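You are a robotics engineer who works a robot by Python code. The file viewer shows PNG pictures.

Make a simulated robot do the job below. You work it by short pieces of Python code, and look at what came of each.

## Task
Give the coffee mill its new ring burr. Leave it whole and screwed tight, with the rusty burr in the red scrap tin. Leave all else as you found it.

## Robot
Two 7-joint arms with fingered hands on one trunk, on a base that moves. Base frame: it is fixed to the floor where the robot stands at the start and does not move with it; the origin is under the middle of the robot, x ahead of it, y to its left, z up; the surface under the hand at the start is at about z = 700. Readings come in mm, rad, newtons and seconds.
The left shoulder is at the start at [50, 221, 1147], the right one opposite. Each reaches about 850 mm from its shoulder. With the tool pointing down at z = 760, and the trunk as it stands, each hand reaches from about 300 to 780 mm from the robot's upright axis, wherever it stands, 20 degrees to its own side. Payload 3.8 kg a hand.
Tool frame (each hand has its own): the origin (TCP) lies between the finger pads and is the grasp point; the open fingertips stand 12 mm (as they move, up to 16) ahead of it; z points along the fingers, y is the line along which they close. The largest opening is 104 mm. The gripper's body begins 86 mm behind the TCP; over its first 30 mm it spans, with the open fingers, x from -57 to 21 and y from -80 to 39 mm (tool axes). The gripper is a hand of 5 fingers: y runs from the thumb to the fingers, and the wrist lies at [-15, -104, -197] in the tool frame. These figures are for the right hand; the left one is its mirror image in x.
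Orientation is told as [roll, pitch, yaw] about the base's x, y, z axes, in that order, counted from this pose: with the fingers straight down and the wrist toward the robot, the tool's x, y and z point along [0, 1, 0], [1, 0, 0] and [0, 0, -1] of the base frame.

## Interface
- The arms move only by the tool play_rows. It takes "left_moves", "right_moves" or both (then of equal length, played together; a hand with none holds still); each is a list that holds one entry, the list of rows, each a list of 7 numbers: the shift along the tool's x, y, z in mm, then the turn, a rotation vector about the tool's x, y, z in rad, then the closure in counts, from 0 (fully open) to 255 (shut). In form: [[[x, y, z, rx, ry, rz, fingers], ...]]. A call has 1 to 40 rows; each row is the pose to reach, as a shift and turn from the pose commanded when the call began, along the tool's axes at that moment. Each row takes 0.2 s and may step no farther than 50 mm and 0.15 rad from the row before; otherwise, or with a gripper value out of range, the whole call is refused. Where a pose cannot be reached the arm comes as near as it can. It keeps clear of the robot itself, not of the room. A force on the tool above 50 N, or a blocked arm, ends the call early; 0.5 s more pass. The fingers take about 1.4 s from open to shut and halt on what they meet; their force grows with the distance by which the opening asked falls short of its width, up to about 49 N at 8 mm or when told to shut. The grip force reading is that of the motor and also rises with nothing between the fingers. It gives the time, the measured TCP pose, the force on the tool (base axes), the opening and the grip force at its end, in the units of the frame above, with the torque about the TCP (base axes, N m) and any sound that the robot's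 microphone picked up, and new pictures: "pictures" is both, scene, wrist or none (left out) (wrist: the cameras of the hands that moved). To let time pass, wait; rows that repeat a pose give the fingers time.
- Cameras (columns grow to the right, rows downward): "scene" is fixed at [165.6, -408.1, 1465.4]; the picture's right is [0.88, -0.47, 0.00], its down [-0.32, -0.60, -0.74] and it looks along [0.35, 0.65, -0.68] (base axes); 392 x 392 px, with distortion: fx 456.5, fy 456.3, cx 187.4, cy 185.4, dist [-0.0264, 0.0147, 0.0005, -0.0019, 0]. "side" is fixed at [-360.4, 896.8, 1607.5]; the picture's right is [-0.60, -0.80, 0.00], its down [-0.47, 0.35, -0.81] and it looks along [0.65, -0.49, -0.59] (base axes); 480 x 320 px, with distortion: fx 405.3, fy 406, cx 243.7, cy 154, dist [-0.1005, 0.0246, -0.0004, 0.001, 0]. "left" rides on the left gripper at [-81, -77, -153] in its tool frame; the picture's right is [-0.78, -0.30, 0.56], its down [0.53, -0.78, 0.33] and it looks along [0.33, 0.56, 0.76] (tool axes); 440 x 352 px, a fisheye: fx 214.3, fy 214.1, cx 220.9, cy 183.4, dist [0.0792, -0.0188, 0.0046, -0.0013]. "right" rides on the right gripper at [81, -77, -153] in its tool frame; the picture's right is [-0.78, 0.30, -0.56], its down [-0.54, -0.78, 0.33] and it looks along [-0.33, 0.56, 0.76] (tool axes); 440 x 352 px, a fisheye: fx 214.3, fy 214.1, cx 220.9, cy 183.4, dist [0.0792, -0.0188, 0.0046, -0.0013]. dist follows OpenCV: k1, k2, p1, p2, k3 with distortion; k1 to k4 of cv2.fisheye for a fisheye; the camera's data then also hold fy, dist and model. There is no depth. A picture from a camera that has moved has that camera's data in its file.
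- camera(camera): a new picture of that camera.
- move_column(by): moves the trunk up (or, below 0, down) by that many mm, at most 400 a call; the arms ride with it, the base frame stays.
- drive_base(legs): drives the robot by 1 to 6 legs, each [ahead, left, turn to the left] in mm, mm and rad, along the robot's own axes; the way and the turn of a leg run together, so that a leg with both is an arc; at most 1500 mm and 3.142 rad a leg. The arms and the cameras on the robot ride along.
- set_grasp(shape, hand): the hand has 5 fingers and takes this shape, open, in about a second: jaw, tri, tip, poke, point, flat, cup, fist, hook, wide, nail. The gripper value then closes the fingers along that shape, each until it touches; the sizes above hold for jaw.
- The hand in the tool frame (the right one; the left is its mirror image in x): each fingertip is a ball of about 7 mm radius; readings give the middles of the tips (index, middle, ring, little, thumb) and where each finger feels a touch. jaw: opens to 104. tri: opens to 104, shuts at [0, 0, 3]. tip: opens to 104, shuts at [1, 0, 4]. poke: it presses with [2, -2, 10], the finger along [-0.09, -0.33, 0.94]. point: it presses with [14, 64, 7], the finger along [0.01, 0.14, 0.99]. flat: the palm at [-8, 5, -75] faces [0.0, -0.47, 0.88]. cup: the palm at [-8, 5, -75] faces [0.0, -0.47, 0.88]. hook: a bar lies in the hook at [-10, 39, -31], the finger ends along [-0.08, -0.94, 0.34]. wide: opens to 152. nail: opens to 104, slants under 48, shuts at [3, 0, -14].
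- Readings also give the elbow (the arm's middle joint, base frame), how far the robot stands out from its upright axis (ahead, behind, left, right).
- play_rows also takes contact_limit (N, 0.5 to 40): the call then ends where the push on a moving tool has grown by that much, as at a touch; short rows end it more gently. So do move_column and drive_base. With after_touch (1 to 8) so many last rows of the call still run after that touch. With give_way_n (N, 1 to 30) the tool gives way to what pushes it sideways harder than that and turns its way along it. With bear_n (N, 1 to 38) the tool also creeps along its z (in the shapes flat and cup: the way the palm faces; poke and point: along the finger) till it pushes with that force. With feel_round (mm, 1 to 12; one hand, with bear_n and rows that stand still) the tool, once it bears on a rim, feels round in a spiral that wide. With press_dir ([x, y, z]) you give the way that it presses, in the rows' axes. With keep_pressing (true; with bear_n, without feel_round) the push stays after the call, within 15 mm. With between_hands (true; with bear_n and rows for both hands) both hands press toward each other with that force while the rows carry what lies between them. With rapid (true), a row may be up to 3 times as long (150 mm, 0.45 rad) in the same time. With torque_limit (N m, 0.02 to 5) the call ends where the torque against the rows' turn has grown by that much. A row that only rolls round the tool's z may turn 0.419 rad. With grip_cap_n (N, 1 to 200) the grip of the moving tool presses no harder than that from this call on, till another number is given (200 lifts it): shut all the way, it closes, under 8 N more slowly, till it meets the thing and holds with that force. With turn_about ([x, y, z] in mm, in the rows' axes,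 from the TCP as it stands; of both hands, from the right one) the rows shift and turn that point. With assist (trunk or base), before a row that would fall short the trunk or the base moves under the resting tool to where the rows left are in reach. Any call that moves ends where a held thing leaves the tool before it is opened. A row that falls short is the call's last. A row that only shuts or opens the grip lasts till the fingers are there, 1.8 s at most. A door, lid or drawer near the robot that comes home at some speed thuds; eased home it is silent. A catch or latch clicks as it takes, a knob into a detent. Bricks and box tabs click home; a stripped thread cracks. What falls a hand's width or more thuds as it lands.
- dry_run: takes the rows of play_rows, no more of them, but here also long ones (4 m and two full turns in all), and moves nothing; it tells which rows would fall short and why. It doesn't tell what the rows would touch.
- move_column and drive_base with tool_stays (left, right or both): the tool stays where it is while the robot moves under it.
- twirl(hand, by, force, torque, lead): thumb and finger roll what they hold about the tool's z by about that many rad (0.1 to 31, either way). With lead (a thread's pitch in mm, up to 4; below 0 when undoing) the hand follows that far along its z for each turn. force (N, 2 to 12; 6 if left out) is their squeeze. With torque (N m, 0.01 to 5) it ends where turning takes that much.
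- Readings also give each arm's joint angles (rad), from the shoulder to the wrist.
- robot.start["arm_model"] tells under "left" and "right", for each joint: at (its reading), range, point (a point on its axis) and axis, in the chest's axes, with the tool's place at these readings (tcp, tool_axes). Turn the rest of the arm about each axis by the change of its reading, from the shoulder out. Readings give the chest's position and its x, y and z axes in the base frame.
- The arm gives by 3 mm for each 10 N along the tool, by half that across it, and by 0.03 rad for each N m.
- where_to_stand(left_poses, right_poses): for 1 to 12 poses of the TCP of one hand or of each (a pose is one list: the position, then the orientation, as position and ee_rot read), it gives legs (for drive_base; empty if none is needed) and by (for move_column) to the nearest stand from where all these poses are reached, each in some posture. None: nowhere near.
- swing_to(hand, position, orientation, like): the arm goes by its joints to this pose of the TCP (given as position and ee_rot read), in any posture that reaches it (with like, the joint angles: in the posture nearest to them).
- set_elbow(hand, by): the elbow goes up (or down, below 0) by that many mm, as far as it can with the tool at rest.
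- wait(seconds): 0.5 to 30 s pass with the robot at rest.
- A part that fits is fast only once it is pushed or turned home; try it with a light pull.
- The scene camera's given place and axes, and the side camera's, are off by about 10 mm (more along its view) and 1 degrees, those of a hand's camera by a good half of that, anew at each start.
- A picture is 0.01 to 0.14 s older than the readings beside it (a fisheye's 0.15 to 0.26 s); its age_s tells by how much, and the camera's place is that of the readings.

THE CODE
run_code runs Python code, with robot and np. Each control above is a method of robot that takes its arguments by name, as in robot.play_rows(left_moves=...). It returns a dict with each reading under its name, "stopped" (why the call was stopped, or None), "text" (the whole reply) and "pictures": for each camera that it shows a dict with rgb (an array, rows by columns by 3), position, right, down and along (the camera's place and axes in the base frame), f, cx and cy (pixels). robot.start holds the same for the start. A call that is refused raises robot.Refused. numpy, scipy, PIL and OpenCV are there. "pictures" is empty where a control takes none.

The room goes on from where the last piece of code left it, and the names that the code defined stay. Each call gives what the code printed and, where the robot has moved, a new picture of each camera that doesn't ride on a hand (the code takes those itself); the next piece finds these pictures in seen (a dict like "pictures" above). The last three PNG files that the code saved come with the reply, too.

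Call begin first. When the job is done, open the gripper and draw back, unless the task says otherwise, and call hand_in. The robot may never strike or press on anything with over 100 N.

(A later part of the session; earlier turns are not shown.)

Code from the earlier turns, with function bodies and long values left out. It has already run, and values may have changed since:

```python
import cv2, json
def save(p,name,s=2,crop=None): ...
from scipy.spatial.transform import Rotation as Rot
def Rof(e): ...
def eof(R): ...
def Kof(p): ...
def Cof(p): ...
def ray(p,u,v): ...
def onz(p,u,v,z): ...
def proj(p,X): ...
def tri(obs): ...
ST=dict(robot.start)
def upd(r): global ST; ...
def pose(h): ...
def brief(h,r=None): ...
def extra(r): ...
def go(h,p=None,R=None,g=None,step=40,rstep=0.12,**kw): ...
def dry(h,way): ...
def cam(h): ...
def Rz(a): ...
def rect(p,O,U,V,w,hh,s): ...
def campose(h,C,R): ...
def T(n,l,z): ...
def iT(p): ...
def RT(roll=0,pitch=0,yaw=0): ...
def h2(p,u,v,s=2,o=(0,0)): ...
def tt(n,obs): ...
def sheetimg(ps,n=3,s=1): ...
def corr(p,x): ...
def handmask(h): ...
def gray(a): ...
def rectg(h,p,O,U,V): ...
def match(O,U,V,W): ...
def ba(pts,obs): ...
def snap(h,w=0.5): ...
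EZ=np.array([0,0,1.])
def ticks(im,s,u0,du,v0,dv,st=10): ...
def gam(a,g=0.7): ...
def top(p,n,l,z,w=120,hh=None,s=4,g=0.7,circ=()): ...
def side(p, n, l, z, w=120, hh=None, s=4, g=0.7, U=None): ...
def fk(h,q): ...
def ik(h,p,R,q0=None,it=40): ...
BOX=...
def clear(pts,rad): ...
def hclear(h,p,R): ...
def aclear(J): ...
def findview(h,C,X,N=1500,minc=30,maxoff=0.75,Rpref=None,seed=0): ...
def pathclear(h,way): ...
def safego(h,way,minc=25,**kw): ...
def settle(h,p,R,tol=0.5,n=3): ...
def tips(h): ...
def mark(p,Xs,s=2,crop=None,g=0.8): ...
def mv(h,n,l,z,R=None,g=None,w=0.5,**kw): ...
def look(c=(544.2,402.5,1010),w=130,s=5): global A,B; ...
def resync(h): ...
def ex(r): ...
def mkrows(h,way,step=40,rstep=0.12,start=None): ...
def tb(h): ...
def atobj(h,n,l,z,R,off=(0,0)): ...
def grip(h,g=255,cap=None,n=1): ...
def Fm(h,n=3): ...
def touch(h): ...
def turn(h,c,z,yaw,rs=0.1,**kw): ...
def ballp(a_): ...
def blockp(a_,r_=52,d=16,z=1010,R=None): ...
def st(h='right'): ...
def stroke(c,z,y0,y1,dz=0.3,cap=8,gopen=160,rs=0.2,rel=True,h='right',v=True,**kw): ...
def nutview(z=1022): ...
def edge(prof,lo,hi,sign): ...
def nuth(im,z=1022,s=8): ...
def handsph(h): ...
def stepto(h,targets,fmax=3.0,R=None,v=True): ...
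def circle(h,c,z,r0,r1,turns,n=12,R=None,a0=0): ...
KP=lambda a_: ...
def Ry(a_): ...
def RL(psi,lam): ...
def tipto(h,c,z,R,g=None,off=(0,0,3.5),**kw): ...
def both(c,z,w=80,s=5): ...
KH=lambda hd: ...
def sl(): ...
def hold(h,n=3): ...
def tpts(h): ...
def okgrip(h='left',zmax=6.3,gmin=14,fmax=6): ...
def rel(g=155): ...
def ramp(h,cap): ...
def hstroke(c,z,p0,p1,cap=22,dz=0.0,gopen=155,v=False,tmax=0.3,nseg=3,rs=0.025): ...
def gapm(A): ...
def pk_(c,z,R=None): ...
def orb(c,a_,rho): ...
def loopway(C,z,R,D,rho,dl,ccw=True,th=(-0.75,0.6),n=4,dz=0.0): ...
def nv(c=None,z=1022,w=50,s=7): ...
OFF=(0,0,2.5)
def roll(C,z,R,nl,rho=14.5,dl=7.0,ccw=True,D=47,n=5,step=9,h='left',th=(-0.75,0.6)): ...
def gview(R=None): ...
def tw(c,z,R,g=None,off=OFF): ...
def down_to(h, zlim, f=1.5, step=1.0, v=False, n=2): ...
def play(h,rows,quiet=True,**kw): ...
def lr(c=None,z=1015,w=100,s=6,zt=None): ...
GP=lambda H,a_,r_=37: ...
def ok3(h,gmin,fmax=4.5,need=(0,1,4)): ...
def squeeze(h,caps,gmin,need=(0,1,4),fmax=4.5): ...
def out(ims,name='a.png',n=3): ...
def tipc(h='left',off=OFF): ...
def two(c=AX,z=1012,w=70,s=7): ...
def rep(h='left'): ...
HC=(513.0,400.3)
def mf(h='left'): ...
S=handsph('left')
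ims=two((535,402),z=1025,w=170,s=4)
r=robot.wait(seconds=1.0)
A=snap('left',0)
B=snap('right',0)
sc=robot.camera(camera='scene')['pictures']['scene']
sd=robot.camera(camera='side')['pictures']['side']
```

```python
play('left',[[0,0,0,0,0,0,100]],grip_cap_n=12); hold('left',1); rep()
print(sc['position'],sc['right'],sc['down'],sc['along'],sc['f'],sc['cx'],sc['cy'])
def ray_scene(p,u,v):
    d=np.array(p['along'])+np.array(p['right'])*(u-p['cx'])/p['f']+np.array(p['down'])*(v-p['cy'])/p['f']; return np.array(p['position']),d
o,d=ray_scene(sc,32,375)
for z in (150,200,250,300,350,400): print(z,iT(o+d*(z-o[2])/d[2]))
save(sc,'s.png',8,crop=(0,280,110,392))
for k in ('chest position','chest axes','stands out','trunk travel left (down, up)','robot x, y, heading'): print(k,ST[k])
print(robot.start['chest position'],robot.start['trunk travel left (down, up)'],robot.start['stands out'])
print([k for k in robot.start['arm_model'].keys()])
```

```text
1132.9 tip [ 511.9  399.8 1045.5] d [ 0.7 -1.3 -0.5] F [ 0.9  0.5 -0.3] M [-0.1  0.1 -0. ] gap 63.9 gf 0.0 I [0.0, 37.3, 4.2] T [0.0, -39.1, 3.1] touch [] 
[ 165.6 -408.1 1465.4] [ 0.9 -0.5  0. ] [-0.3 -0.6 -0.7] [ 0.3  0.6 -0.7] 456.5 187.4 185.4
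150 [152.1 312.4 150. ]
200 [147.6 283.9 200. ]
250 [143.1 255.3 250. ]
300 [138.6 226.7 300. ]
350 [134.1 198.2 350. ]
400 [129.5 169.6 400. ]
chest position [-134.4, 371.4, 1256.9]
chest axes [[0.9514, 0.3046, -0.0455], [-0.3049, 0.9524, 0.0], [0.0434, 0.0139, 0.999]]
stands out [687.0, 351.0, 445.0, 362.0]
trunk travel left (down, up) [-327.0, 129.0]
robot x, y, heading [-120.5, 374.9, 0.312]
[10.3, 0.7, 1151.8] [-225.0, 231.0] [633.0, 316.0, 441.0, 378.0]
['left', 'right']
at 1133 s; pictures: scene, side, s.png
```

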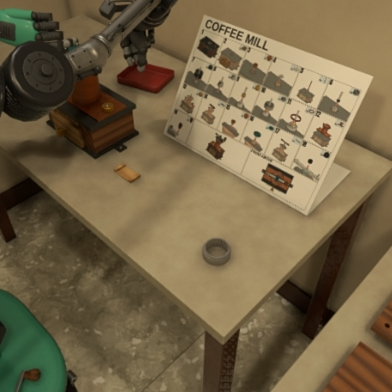

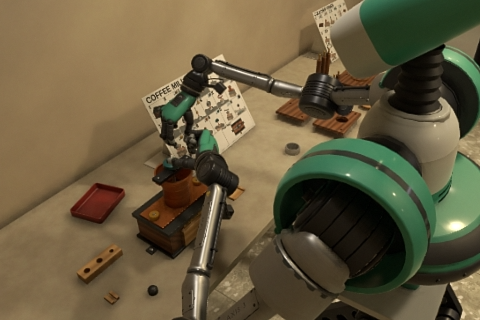

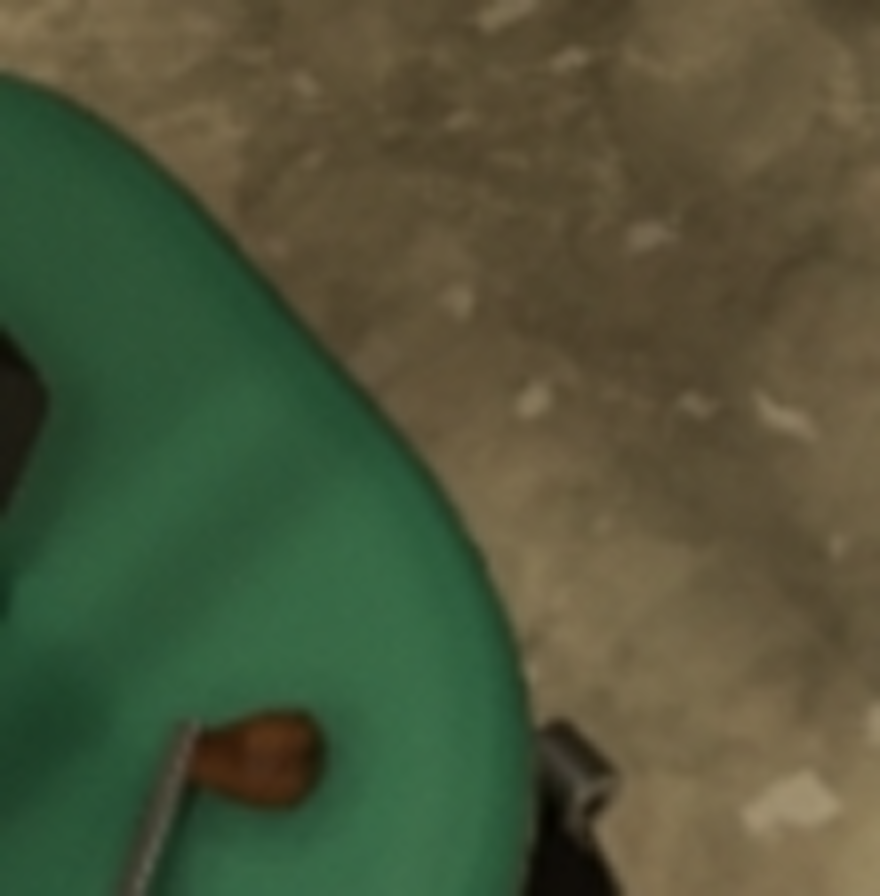

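```python
BOX['crank']=([520,378,985],[566,424,1030])
resync('left'); resync('right')
r=safego('right',[(T(615,285,1030),RT(0,0,1.3),200),(T(590,270,1100),RT(0,0,1.2),200),(T(420,130,1050),RT(0,0,0.5),200),(T(340,100,950),RT(0,0.3,0.4),200)],minc=8)
hold('right',1); st('right')
r=safego('left',[tw((470,430),1080,RL(-1.3,1.0),100),(T(420,560,1050),RT(0,0,-0.5),100),(T(340,540,980),RT(0,0.3,-0.4),100)],minc=5)
hold('left',1); st('left')
A=snap('left'); B=snap('right',0); save(A,'l.png',2); save(B,'r.png',2)
print(iT(A['position']),iT(A['along']*100),iT(B['position']),iT(B['along']*100))
```

```text
clear hand 23 sheet arm 103 sheet ikerr 0.002
1137.7 T [337.8  97.4 950.8] d [-2.2 -2.6  0.8] yaw 0.4 F [-0.4  0.1  0. ] Mz -0.02 gap 24.7 gf 0.0 
      touch None tips [[8.1, 17.6, 4.2], [-8.6, 18.0, 4.6], [0.4, -19.4, 1.9]] 
clear hand 29 crank arm 180 hop ikerr 0.002
1142.3 T [339.8 541.8 979.5] d [-0.2  1.8 -0.5] yaw -0.4 F [ 0.6 -0.7  0.2] Mz -0.03 gap 63.9 gf 0.0 
      touch None tips [[0.0, 37.3, 4.2], [8.9, -4.0, -46.8], [0.0, -39.1, 3.1]] 
[ 273.1  475.9 1148.4] [ 40.7  19.8 -89.1] [ 281.   168.  1114.7] [ 41.5 -21.2 -88.5]
at 1143 s; pictures: scene, side, l.png, r.png
```

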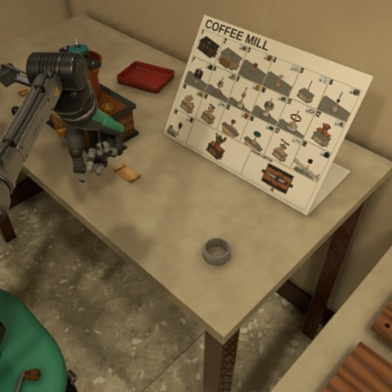

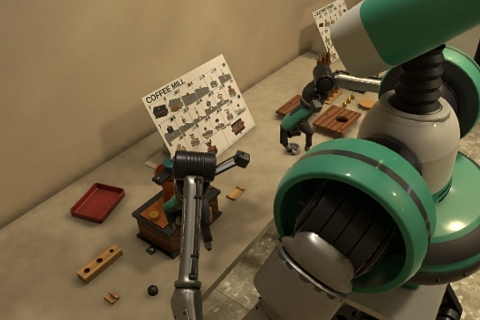

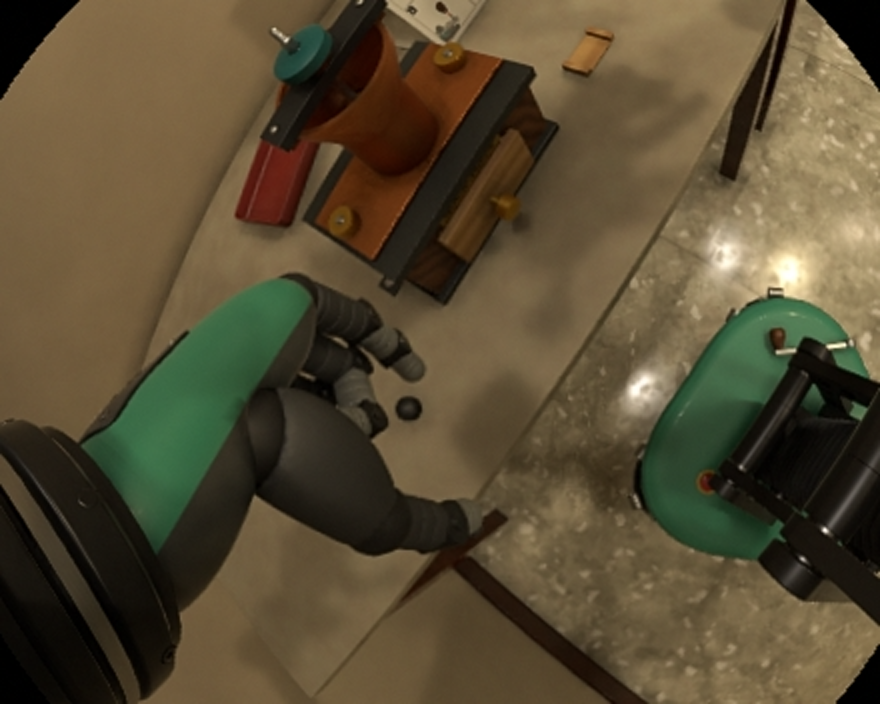

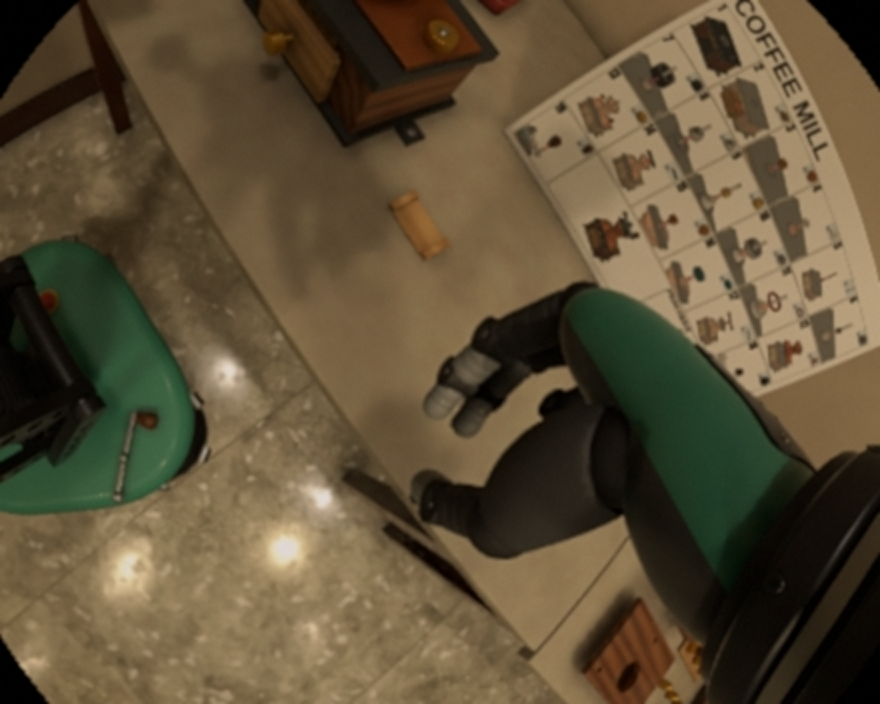

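```python
def rayf(p,u,v):
    K=np.array([[p['f'],0,p['cx']],[0,p.get('fy',p['f']),p['cy']],[0,0,1.]])
    x=cv2.fisheye.undistortPoints(np.array([[[u,v]]],float),K,np.array(p['dist'],float).reshape(4,1))[0,0]
    d=np.array(p['right'])*x[0]+np.array(p['down'])*x[1]+np.array(p['along']); return np.array(p['position']),d/np.linalg.norm(d)
def tri2(obs):
    M=np.zeros((3,3)); b=np.zeros(3); rs=[rayf(*o) for o in obs]
    for o,d in rs: P=np.eye(3)-np.outer(d,d); M+=P; b+=P@o
    X=np.linalg.solve(M,b); return iT(X),[round(float(np.linalg.norm(np.cross(X-o,d))),1) for o,d in rs]
for nm,a,b in [('knob',(778,339),(148,420)),('barend',(780,353),(135,414)),('cw',(848,343),(119,493)),('estop',(708,481),(47,300))]:
    print(nm,tri2([(A,a[0]/2-.25,a[1]/2-.25),(B,b[0]/2-.25,b[1]/2-.25)]))
out([top(B,60,300,310,640,520,1.5),top(A,60,300,310,640,520,1.5)],n=2)
```

```text
knob (array([127.4, 235.2, 277.7]), [6.0, 6.0])
barend (array([113.7, 257.3, 285.4]), [7.9, 7.9])
cw (array([  5.7, 164.7, 289.2]), [5.2, 5.2])
estop (array([ 86.3, 530.7, 273.8]), [5.8, 5.8])
at 1143 s; pictures: a.png
```

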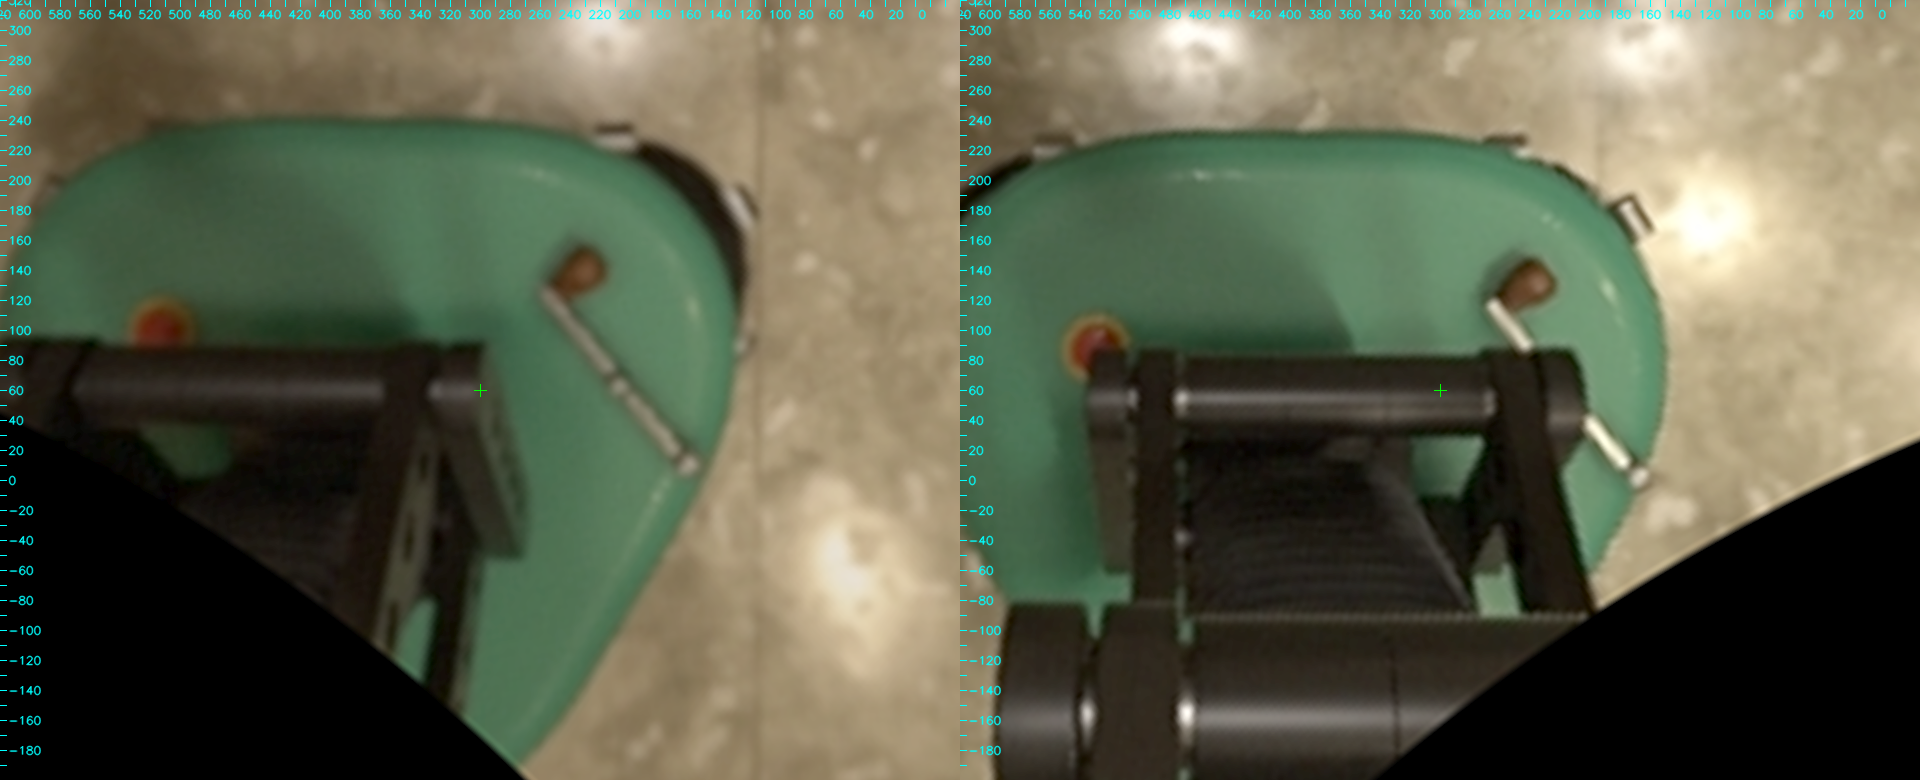

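```python
def pose6(p,R): return list(map(float,p))+list(map(float,eof(R)))
for z in (10,40,100):
    for R in (RT(0,0,0),):
        r=robot.where_to_stand(right_poses=[pose6(T(300,150,z),R)]); print(z,r['text'])
hd=np.arctan2(257-165,114-6); print('bar heading',hd)
for yaw in (hd-np.pi/2,hd+np.pi/2):
    print('yaw',yaw)
    dry('right',[(T(200,100,800),RT(0,0,yaw*0.5),140),(T(100,150,500),RT(0,0,yaw),140),(T(60,211,290),RT(0,0,yaw),140)])
```

```text
10 legs: None
by: None
40 legs: None
by: None
100 legs: None
by: None
bar heading 0.705568177685211
yaw -0.8652281491096856
right hand would fall short: row 6, 7, 8, 9, 10 (row 6: the arm would meet the robot's body; short by 20.0 mm and 0.035 rad; no clear posture reaches the last pose from here; it does with the base 0.0 mm ahead and 100.0 to the left and the trunk moved by -300.0; with assist the robot looks for a place from which the rows are in reach)
right fingertips at the last pose, as now bent (base frame): [[13.0, 212.0, 286.0], [4.0, 198.0, 286.0], [-26.0, 197.0, 345.0], [-32.0, 189.0, 352.0], [-23.0, 225.0, 288.0]]
yaw 2.2763645044801075
right hand would fall short: row 8, 9, 10 (row 8: the arm is stretched; short by 27.0 mm and 0.0 rad; the last pose is in reach with the trunk moved by -150.0 mm; with assist the robot looks for a place from which the rows are in reach)
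right fingertips at the last pose, as now bent (base frame): [[-26.0, 218.0, 286.0], [-17.0, 232.0, 286.0], [13.0, 233.0, 345.0], [19.0, 241.0, 352.0], [10.0, 205.0, 288.0]]
at 1143 s; pictures: scene, side
```

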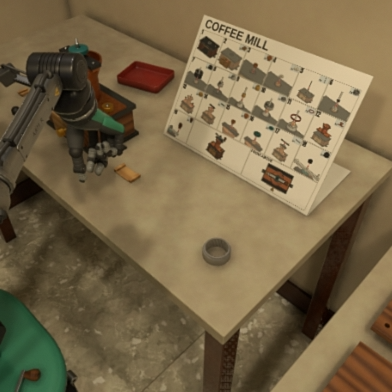

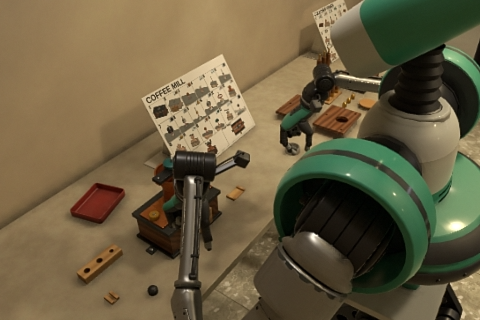

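```python
for pit in (0.5,0.3):
    for z in (10,60): print(pit,z,robot.where_to_stand(right_poses=[pose6(T(300,100,z),RT(0,pit,0))])['text'].replace('\n',' '))
way=[(T(240,60,900),RT(0,0.1,1.0),140),(T(170,60,800),RT(0,0,1.8),140)]
r=safego('right',way,minc=20)
if r:
    hold('right',1); st('right'); print(ST['right_joint angles'],iT(ST['right_elbow']))
    for k in range(2):
        r=robot.move_column(by=-100,tool_stays='left',contact_limit=10) if False else robot.move_column(by=-100,tool_stays='left')
        upd(r); resync('left'); resync('right'); print(r.get('stopped'),iT(ST['chest position']),ST['chest axes'][0],ST['stands out'],iT(pose('left')[0]),iT(pose('right')[0]),[l for l in r['text'].split('\n') if 'heard' in l])
    A=snap('left'); B=snap('right',0); save(A,'l.png',2); save(B,'r.png',2)
```

```text
0.5 10 legs: None by: None
0.5 60 legs: None by: None
0.3 10 legs: None by: None
0.3 60 legs: None by: None
clear hand 115 table arm 208 table ikerr 0.002
1146.1 T [168.   57.6 799.1] d [-2.  -2.4 -0.9] yaw 1.8 F [ 0.5 -0.4  0. ] Mz -0.03 gap 47.1 gf 0.2 
      touch None tips [[8.8, 30.1, 4.0], [-9.0, 30.8, 3.2], [0.4, -30.8, 3.0]] 
[-0.843, 0.857, 0.375, 2.019, 1.527, -1.377, -1.855] [-101.9  -52.  1118.5]
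None [  11.2  394.4 1154.8] [0.9432, 0.302, -0.1384] [409.0, 351.0, 489.0, 497.0] [339.3 541.9 981.4] [169.8  57.2 701.1] []
None [  53.1  395.6 1045.3] [0.9145, 0.2928, -0.2792] [409.0, 351.0, 513.0, 489.0] [339.5 541.8 981. ] [168.4  57.8 600.9] []
at 1151 s; pictures: scene, side, l.png, r.png
```

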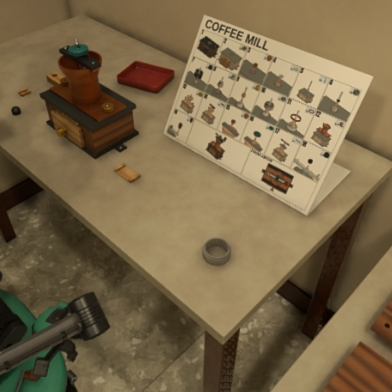

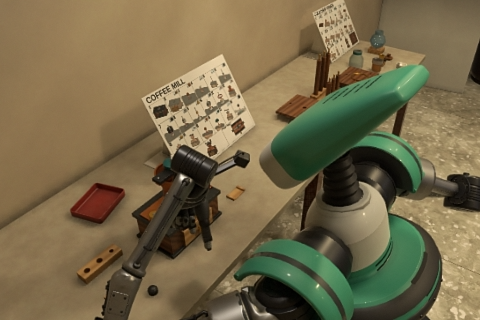

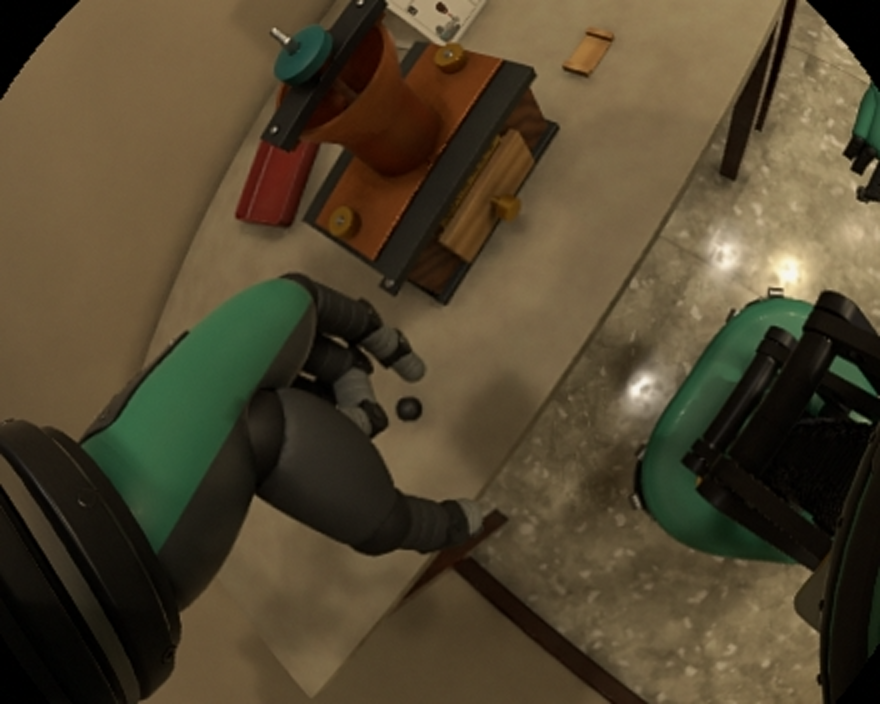

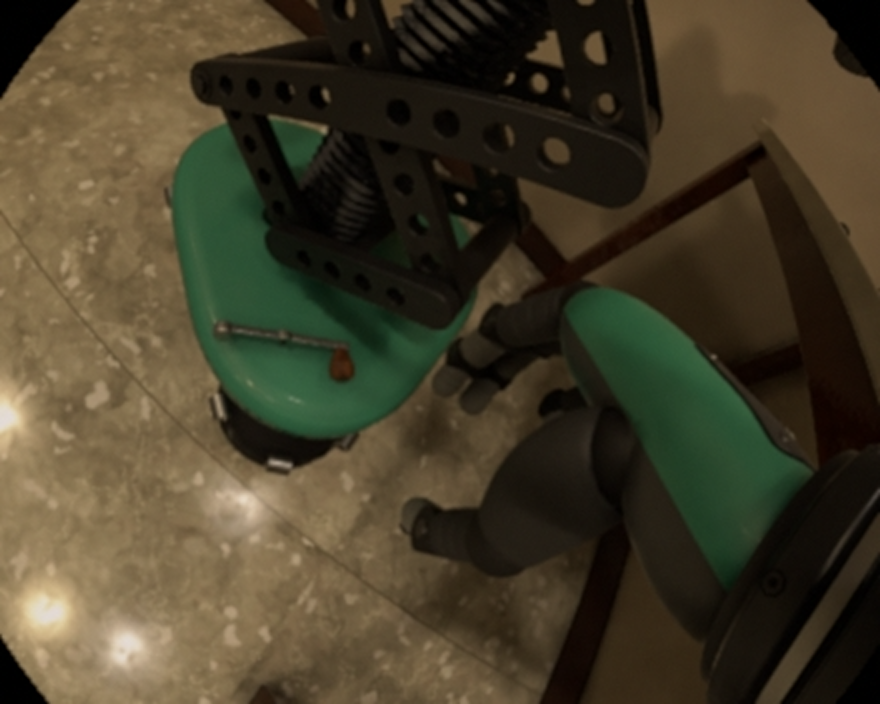

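```python
V=[B]
dry('right',[(T(120,130,450),RT(0,0,2.2),140),(T(60,211,350),RT(0,0,2.28),140),(T(60,211,275),RT(0,0,2.28),140)])
go('right',T(130,120,430),RT(0,0,2.1),140,step=30); hold('right',1); st('right'); V.append(snap('right'))
go('right',T(75,190,360),RT(0,0,2.28),140,step=20); hold('right',1); st('right'); V.append(snap('right'))
print(ST['right_joint angles'],iT(ST['right_elbow']))
save(V[-1],'r.png',2)
out([top(v,60,211,285,220,220,3) for v in V])
for v in V: print(iT(v['position']))
```

```text
right hand would fall short: row 4, 5 (row 4: the arm would meet the robot's body; short by 73.0 mm and 0.035 rad; no clear posture reaches the last pose from here; with assist the robot looks for a place from which the rows are in reach)
right fingertips at the last pose, as now bent (base frame): [[-35.0, 226.0, 269.0], [-27.0, 242.0, 269.0], [14.0, 235.0, 328.0], [21.0, 244.0, 335.0], [21.0, 201.0, 270.0]]
1153.1 T [130.2 117.6 429.3] d [ 0.2 -2.4 -0.7] yaw 2.1 F [-0.4  0.1  0.2] Mz -0.02 gap 47.0 gf 0.1 
      touch None tips [[8.8, 30.1, 4.0], [-9.0, 30.8, 3.2], [0.4, -30.8, 3.0]] 
   >> right hand out of reach, approached as far as the arm can: row 5 (row 5: the arm would meet the robot's body; short by 12.0 mm and 0.017 rad)
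1155.2 T [ 90.4 169.5 375.9] d [0.1 0.1 0.3] yaw 2.23 F [0.5 0.5 0. ] Mz 0.01 gap 47.0 gf 0.1 
      touch None tips [[8.8, 30.1, 4.0], [-9.0, 30.8, 3.2], [0.4, -30.8, 3.0]] 
[-0.394, 0.532, -0.258, 1.614, 0.974, -1.157, -2.271] [-48.1  31.1 818.1]
[102.  -34.9 750.2]
[ 93.5  12.6 579. ]
[ 68.   59.  524.6]
at 1156 s; pictures: scene, side, r.png, a.png
```

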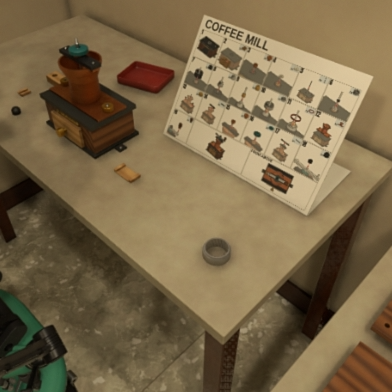

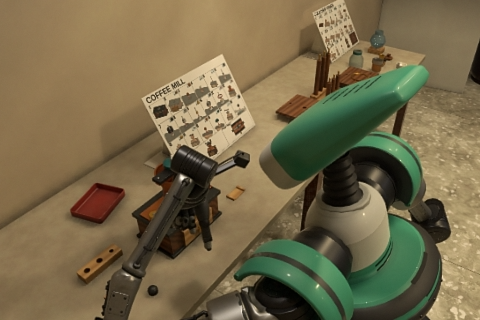

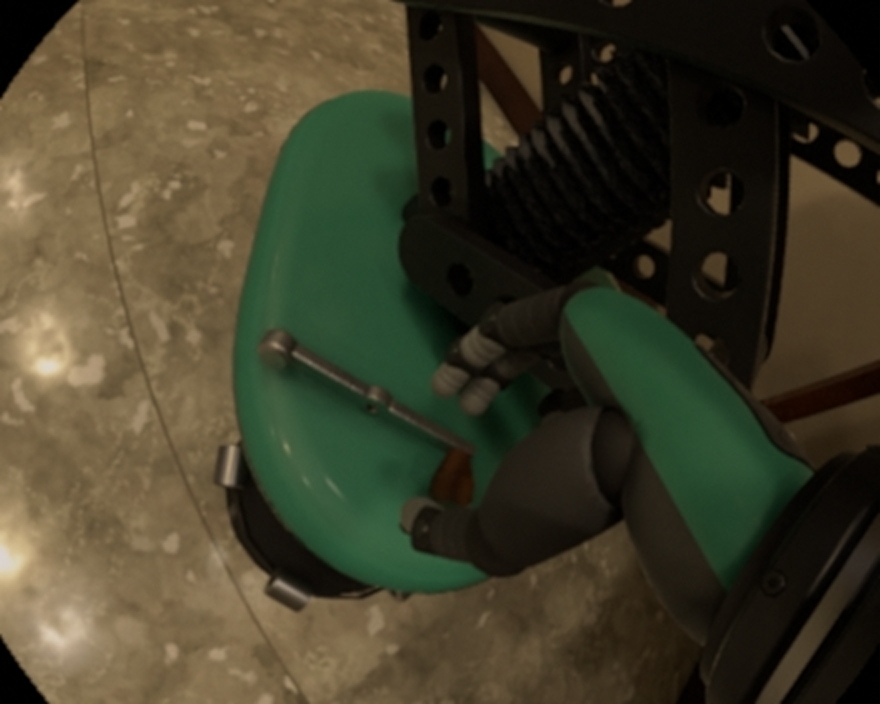

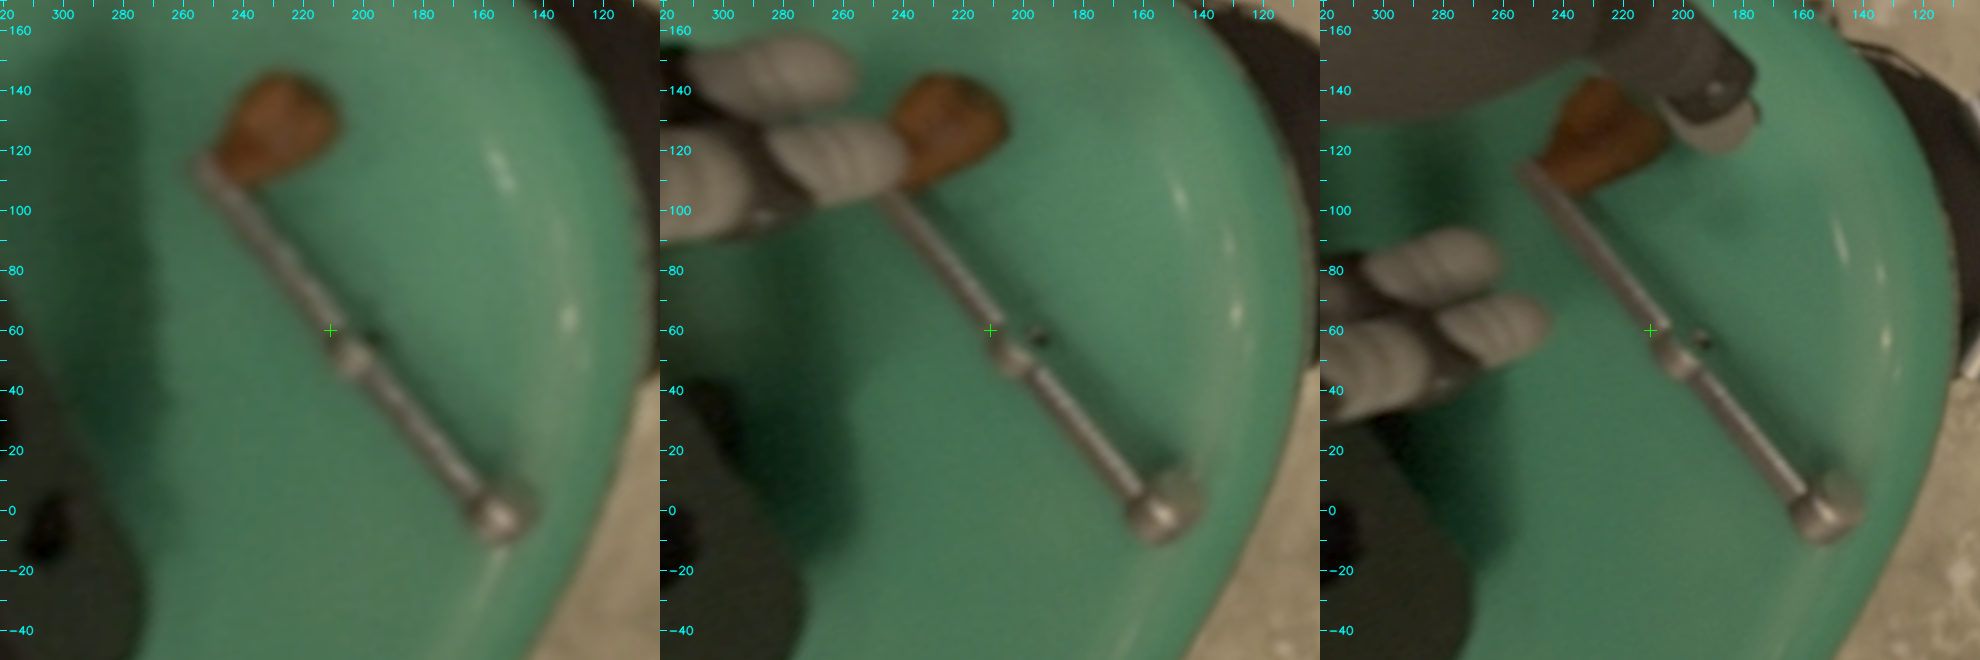

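```python
import re
def dtest(h,way,v=False):
    t=robot.dry_run(**{h+'_moves':[mkrows(h,way,40,0.15)]})['text'].split('\n')[0]
    if v: print(t)
    if 'every row' in t: return 'OK'
    m=re.search(r"\(row \d+: (.*)",t); return t[t.find('row'):][:40]+' | '+m.group(1)[:170].replace("the arm would meet the robot's body","BODY").replace('with assist the robot looks for a place from which the rows are in reach','')
hdg=np.arctan2(250-153,114+2); print(hdg)
def RB(a,b,yaw=None):
    # a: lean toward thumb side (about bar), b: lean toward counterweight end
    R0=RT(0,0,hdg+np.pi/2 if yaw is None else yaw)
    u=T(np.cos(hdg),np.sin(hdg),0); w=T(np.sin(hdg),-np.cos(hdg),0)
    return Rot.from_rotvec(np.cross(EZ,w)*a+np.cross(EZ,-u)*b).as_matrix()@R0
for a,b in [(0,0),(0.2,0),(0.4,0),(0,0.3),(0.2,0.3),(0,0.5),(0.3,0.5),(0.6,0.3)]:
    R=RB(a,b); p=T(54,200,282)
    print(a,b,dtest('right',[(T(90,150,380),R,170),(p-R[:,2]*60,R,170),(p,R,170)]))
```

```text
0.6964317546794184
0 0 row 2, 3, 4, 5 (row 2: the arm would mee | BODY; short by 6.0 mm and 0.0 rad; another posture of the arm reaches the last pose; with assist the robot looks for a place from which the
0.2 0 row 4, 5, 6 (row 4: the arm would meet t | BODY; short by 22.0 mm and 0.0 rad; another posture of the arm reaches the last pose; with assist the robot looks for a place from which th
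0.4 0 row 7 (row 7: the arm would meet the rob | BODY; short by 6.0 mm and 0.0 rad; no clear posture reaches the last pose from here; it does with the tool turned by [-0.14, -0.227, 0.0] r
0 0.3 row 5, 6, 7 (row 5: the arm would meet t | BODY; short by 10.0 mm and 0.0 rad; another posture of the arm reaches the last pose; with assist the robot looks for a place from which th
0.2 0.3 row 6, 7 (row 6: joint 7 at its end (1 i | joint 7 at its end (1 is at the shoulder); short by 9.0 mm and 0.0 rad; another posture of the arm reaches the last pose; with assist the robot looks for a place from whi
0 0.5 row 4, 5, 6, 7, 8, 9 (row 4: joint 7 at  | joint 7 at its end (1 is at the shoulder); short by 2.0 mm and 0.07 rad; another posture of the arm reaches the last pose; with assist the robot looks for a place from wh
0.3 0.5 row 4, 5, 6, 7, 8 (row 4: joint 7 at its | joint 7 at its end (1 is at the shoulder); short by 4.0 mm and 0.122 rad; no clear posture reaches the last pose from here; it does with the tool turned by [-0.506, -0.08
0.6 0.3 row 5, 6, 7, 8, 9 (row 5: joint 7 at its | joint 7 at its end (1 is at the shoulder); short by 1.0 mm and 0.052 rad; no clear posture reaches the last pose from here; it does with the tool turned by [-0.314, -0.40
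at 1156 s; pictures: scene, side
```

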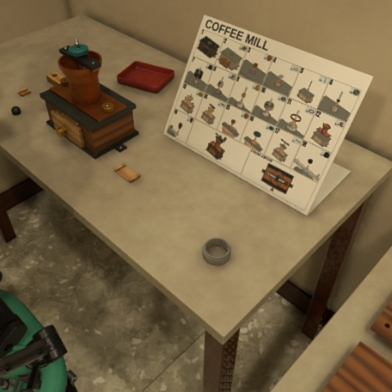

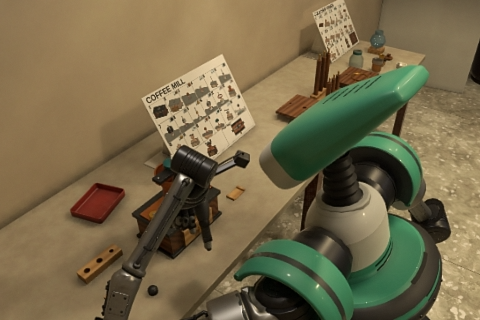

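```python
def dt2(h,way):
    rows=mkrows(h,way,25,0.12)
    t=robot.dry_run(**{h+'_moves':[rows]})['text'].split('\n')[0]
    if 'every row' in t: return 'OK'
    m=re.search(r"short: (row [^(]*)\((row \d+): ([^;]*); ([^;]*); ([^;]*)",t); return f'{len(rows)} rows; '+(' | '.join(m.groups()).replace("the arm would meet the robot's body","BODY") if m else t)
for a,b in [(0,0),(0.15,0),(0.15,0.15),(0,0.2),(0.3,0),(0.3,0.15)]:
    R=RB(a,b)
    for z in (310,295,282):
        print(a,b,z,dt2('right',[(T(70,120,370),R,170),(T(50,130,z),R,170),(T(54,200,z),R,170)]))
```

```text
0 0 310 9 rows; row 9  | row 9 | BODY | short by 24.0 mm and 0.0 rad | the last pose is in reach with the trunk moved by 50.0 mm
0 0 295 10 rows; row 10  | row 10 | BODY | short by 6.0 mm and 0.0 rad | the last pose is in reach with the trunk moved by 50.0 mm
0 0 282 OK
0.15 0 310 9 rows; row 9  | row 9 | BODY | short by 16.0 mm and 0.0 rad | the last pose is in reach with the trunk moved by 50.0 mm
0.15 0 295 OK
0.15 0 282 OK
0.15 0.15 310 9 rows; row 9  | row 9 | BODY | short by 9.0 mm and 0.0 rad | the last pose is in reach with the trunk moved by 50.0 mm
0.15 0.15 295 OK
0.15 0.15 282 OK
0 0.2 310 9 rows; row 9  | row 9 | BODY | short by 16.0 mm and 0.0 rad | the last pose is in reach with the trunk moved by 50.0 mm
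0 0.2 295 10 rows; row 10  | row 10 | BODY | short by 8.0 mm and 0.0 rad | the last pose is in reach with the trunk moved by 50.0 mm
0 0.2 282 OK
0.3 0 310 9 rows; row 9  | row 9 | BODY | short by 6.0 mm and 0.0 rad | no clear posture reaches the last pose from here
0.3 0 295 OK
0.3 0 282 10 rows; row 8, 9, 10  | row 8 | BODY | short by 22.0 mm and 0.0 rad | no clear posture reaches the last pose from here
0.3 0.15 310 OK
0.3 0.15 295 10 rows; row 7, 8  | row 7 | joint 7 at its end (1 is at the shoulder) | short by 17.0 mm and 0.0 rad | another posture of the arm reaches the last pose
0.3 0.15 282 10 rows; row 6, 7, 8, 9, 10  | row 6 | joint 7 at its end (1 is at the shoulder) | short by 8.0 mm and 0.0 rad | no clear posture reaches the last pose from here
at 1156 s; pictures: scene, side
```

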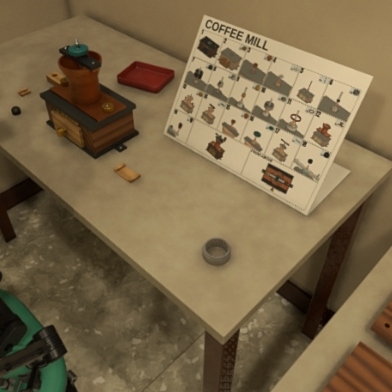

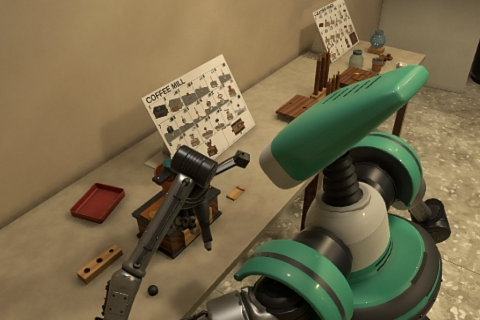

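```python
resync('right')
go('right',T(80,120,380),RB(0.05,0.05),170,step=20); hold('right',1)
r=robot.move_column(by=60,tool_stays='both'); upd(r); resync('left'); resync('right'); print(r.get('stopped'),iT(ST['chest position'])); st('right')
print(ST['right_joint angles'],iT(ST['right_elbow']))
for a,b in [(0,0),(0.1,0),(0,0.1),(0.1,0.1)]:
    R=RB(a,b)
    for z in (340,310,290,275):
        print(a,b,z,dt2('right',[(T(60,150,350),R,170),(T(54,200,max(z,315)),R,170),(T(54,200,z),R,170)]))
```

```text
None [  28.2  393.6 1111.2]
1158.7 T [ 82.5 120.2 380.7] d [0. 0. 0.] yaw 2.27 F [-0.5  1.  -0.1] Mz 0.0 gap 34.4 gf 0.1 
      touch None tips [[8.6, 24.3, 4.7], [-9.5, 23.8, 4.1], [-0.6, -24.6, 3.3]] 
[-0.232, 0.483, -0.274, 1.138, 1.136, -1.161, -2.658] [-16.   44.6 850.2]
0 0 340 6 rows; row 4, 5, 6  | row 4 | BODY | short by 11.0 mm and 0.0 rad | no clear posture reaches the last pose from here
0 0 310 OK
0 0 290 OK
0 0 275 7 rows; row 7  | row 7 | the arm is stretched | short by 16.0 mm and 0.0 rad | no clear posture reaches the last pose from here
0.1 0 340 6 rows; row 4, 5, 6  | row 4 | BODY | short by 4.0 mm and 0.0 rad | no clear posture reaches the last pose from here
0.1 0 310 OK
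0.1 0 290 6 rows; row 6  | row 6 | joint 7 at its end (1 is at the shoulder) | short by 14.0 mm and 0.0 rad | the last pose is in reach with the trunk moved by -50.0 mm
0.1 0 275 7 rows; row 6, 7  | row 6 | the arm is stretched | short by 10.0 mm and 0.0 rad | no clear posture reaches the last pose from here
0 0.1 340 6 rows; row 4, 5, 6  | row 4 | BODY | short by 7.0 mm and 0.0 rad | no clear posture reaches the last pose from here
0 0.1 310 OK
0 0.1 290 OK
0 0.1 275 7 rows; row 7  | row 7 | joint 7 at its end (1 is at the shoulder) | short by 19.0 mm and 0.0 rad | no clear posture reaches the last pose from here
0.1 0.1 340 6 rows; row 5, 6  | row 5 | BODY | short by 18.0 mm and 0.0 rad | no clear posture reaches the last pose from here
0.1 0.1 310 OK
0.1 0.1 290 6 rows; row 6  | row 6 | joint 7 at its end (1 is at the shoulder) | short by 19.0 mm and 0.0 rad | the last pose is in reach with the trunk moved by -50.0 mm
0.1 0.1 275 7 rows; row 6, 7  | row 6 | joint 7 at its end (1 is at the shoulder) | short by 12.0 mm and 0.0 rad | no clear posture reaches the last pose from here
at 1159 s; pictures: scene, side
```

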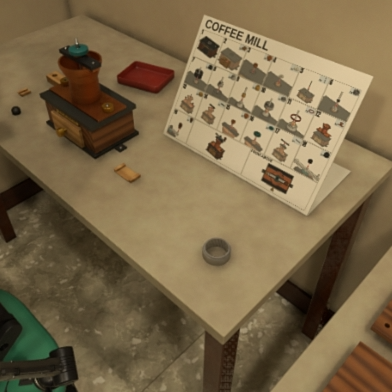

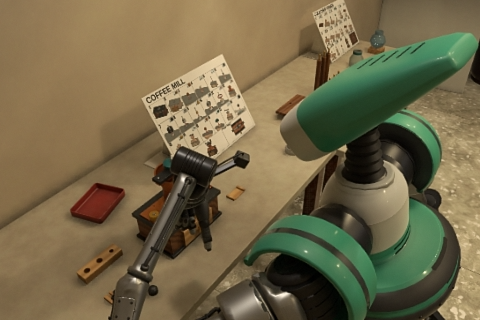

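```python
r=robot.move_column(by=-25,tool_stays='both'); upd(r); resync('left'); resync('right'); print(r.get('stopped'),iT(ST['chest position']))
V.append(snap('right'))
Rv=RT(0,0,1.9)
Rv=Rot.from_rotvec(T(1,0,0)*0.35).as_matrix()@Rv
w=[(T(110,60,330),Rv,170)]
print(dt2('right',w), iT(w[0][0]+Rv@np.array([81,-77,-153])))
if dt2('right',w)=='OK':
    play('right',mkrows('right',w,20,0.08)); hold('right',1); st('right'); V.append(snap('right')); save(V[-1],'r.png',2)
    out([top(v,54,200,285,220,220,3) for v in (V[0],V[2],V[-1])])
```

```text
None [  36.1  395.  1086.8]
4 rows; row 3, 4  | row 3 | joint 7 at its end (1 is at the shoulder) | short by 7.0 mm and 0.035 rad | the last pose is in reach with the trunk moved by -100.0 mm [ 58.2 -85.5 439.8]
at 1160 s; pictures: scene, side
```

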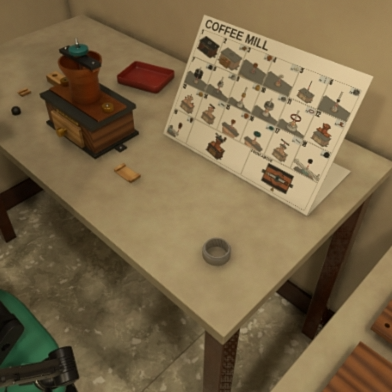

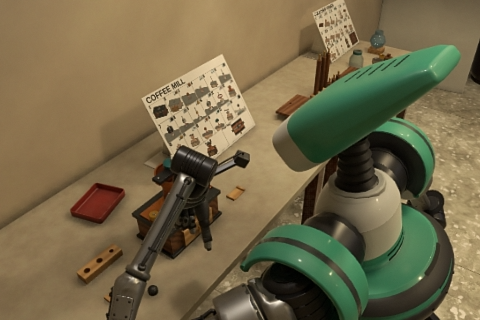

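```python
for tg,yaw,tl in [((110,60,320),1.6,0.2),((120,70,310),1.6,0.1),((200,150,320),1.9,0.0)]:
    Rv=Rot.from_rotvec(T(1,0,0)*tl).as_matrix()@RT(0,0,yaw); w=[(T(*tg),Rv,170)]
    print(tg,dt2('right',w), iT(w[0][0]+Rv@np.array([81,-77,-153])))
Rv=Rot.from_rotvec(T(1,0,0)*0.1).as_matrix()@RT(0,0,1.6); w=[(T(120,70,315),Rv,170)]
if dt2('right',w)=='OK':
    play('right',mkrows('right',w,20,0.08)); hold('right',1); st('right'); V.append(snap('right')); save(V[-1],'r.png',2)
    out([top(v,54,200,285,220,220,3) for v in (V[0],V[2],V[-1])]); print([iT(v['position']) for v in V])
```

```text
(110, 60, 320) 6 rows; row 6  | row 6 | joint 7 at its end (1 is at the shoulder) | short by 14.0 mm and 0.105 rad | the last pose is in reach with the trunk moved by -100.0 mm [ 31.3 -48.1 454.2]
(120, 70, 310) 6 rows; row 6  | row 6 | joint 7 at its end (1 is at the shoulder) | short by 5.0 mm and 0.035 rad | the last pose is in reach with the trunk moved by -50.0 mm [ 41.3 -24.2 454.3]
(200, 150, 320) OK [148.2  50.9 473. ]
1162.9 T [117.9  70.5 315.5] d [-2.1  0.5  0.5] yaw 1.6 F [-0.9  1.7 -0.4] Mz 0.01 gap 34.4 gf 0.0 
      touch None tips [[8.6, 24.3, 4.7], [-9.5, 23.8, 4.1], [-0.6, -24.6, 3.3]] 
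[array([102. , -34.9, 750.2]), array([ 93.5,  12.6, 579. ]), array([ 68. ,  59. , 524.6]), array([ 64.6,  -1. , 519.8]), array([ 35.9, -20. , 454.2])]
at 1163 s; pictures: scene, side, r.png, a.png
```

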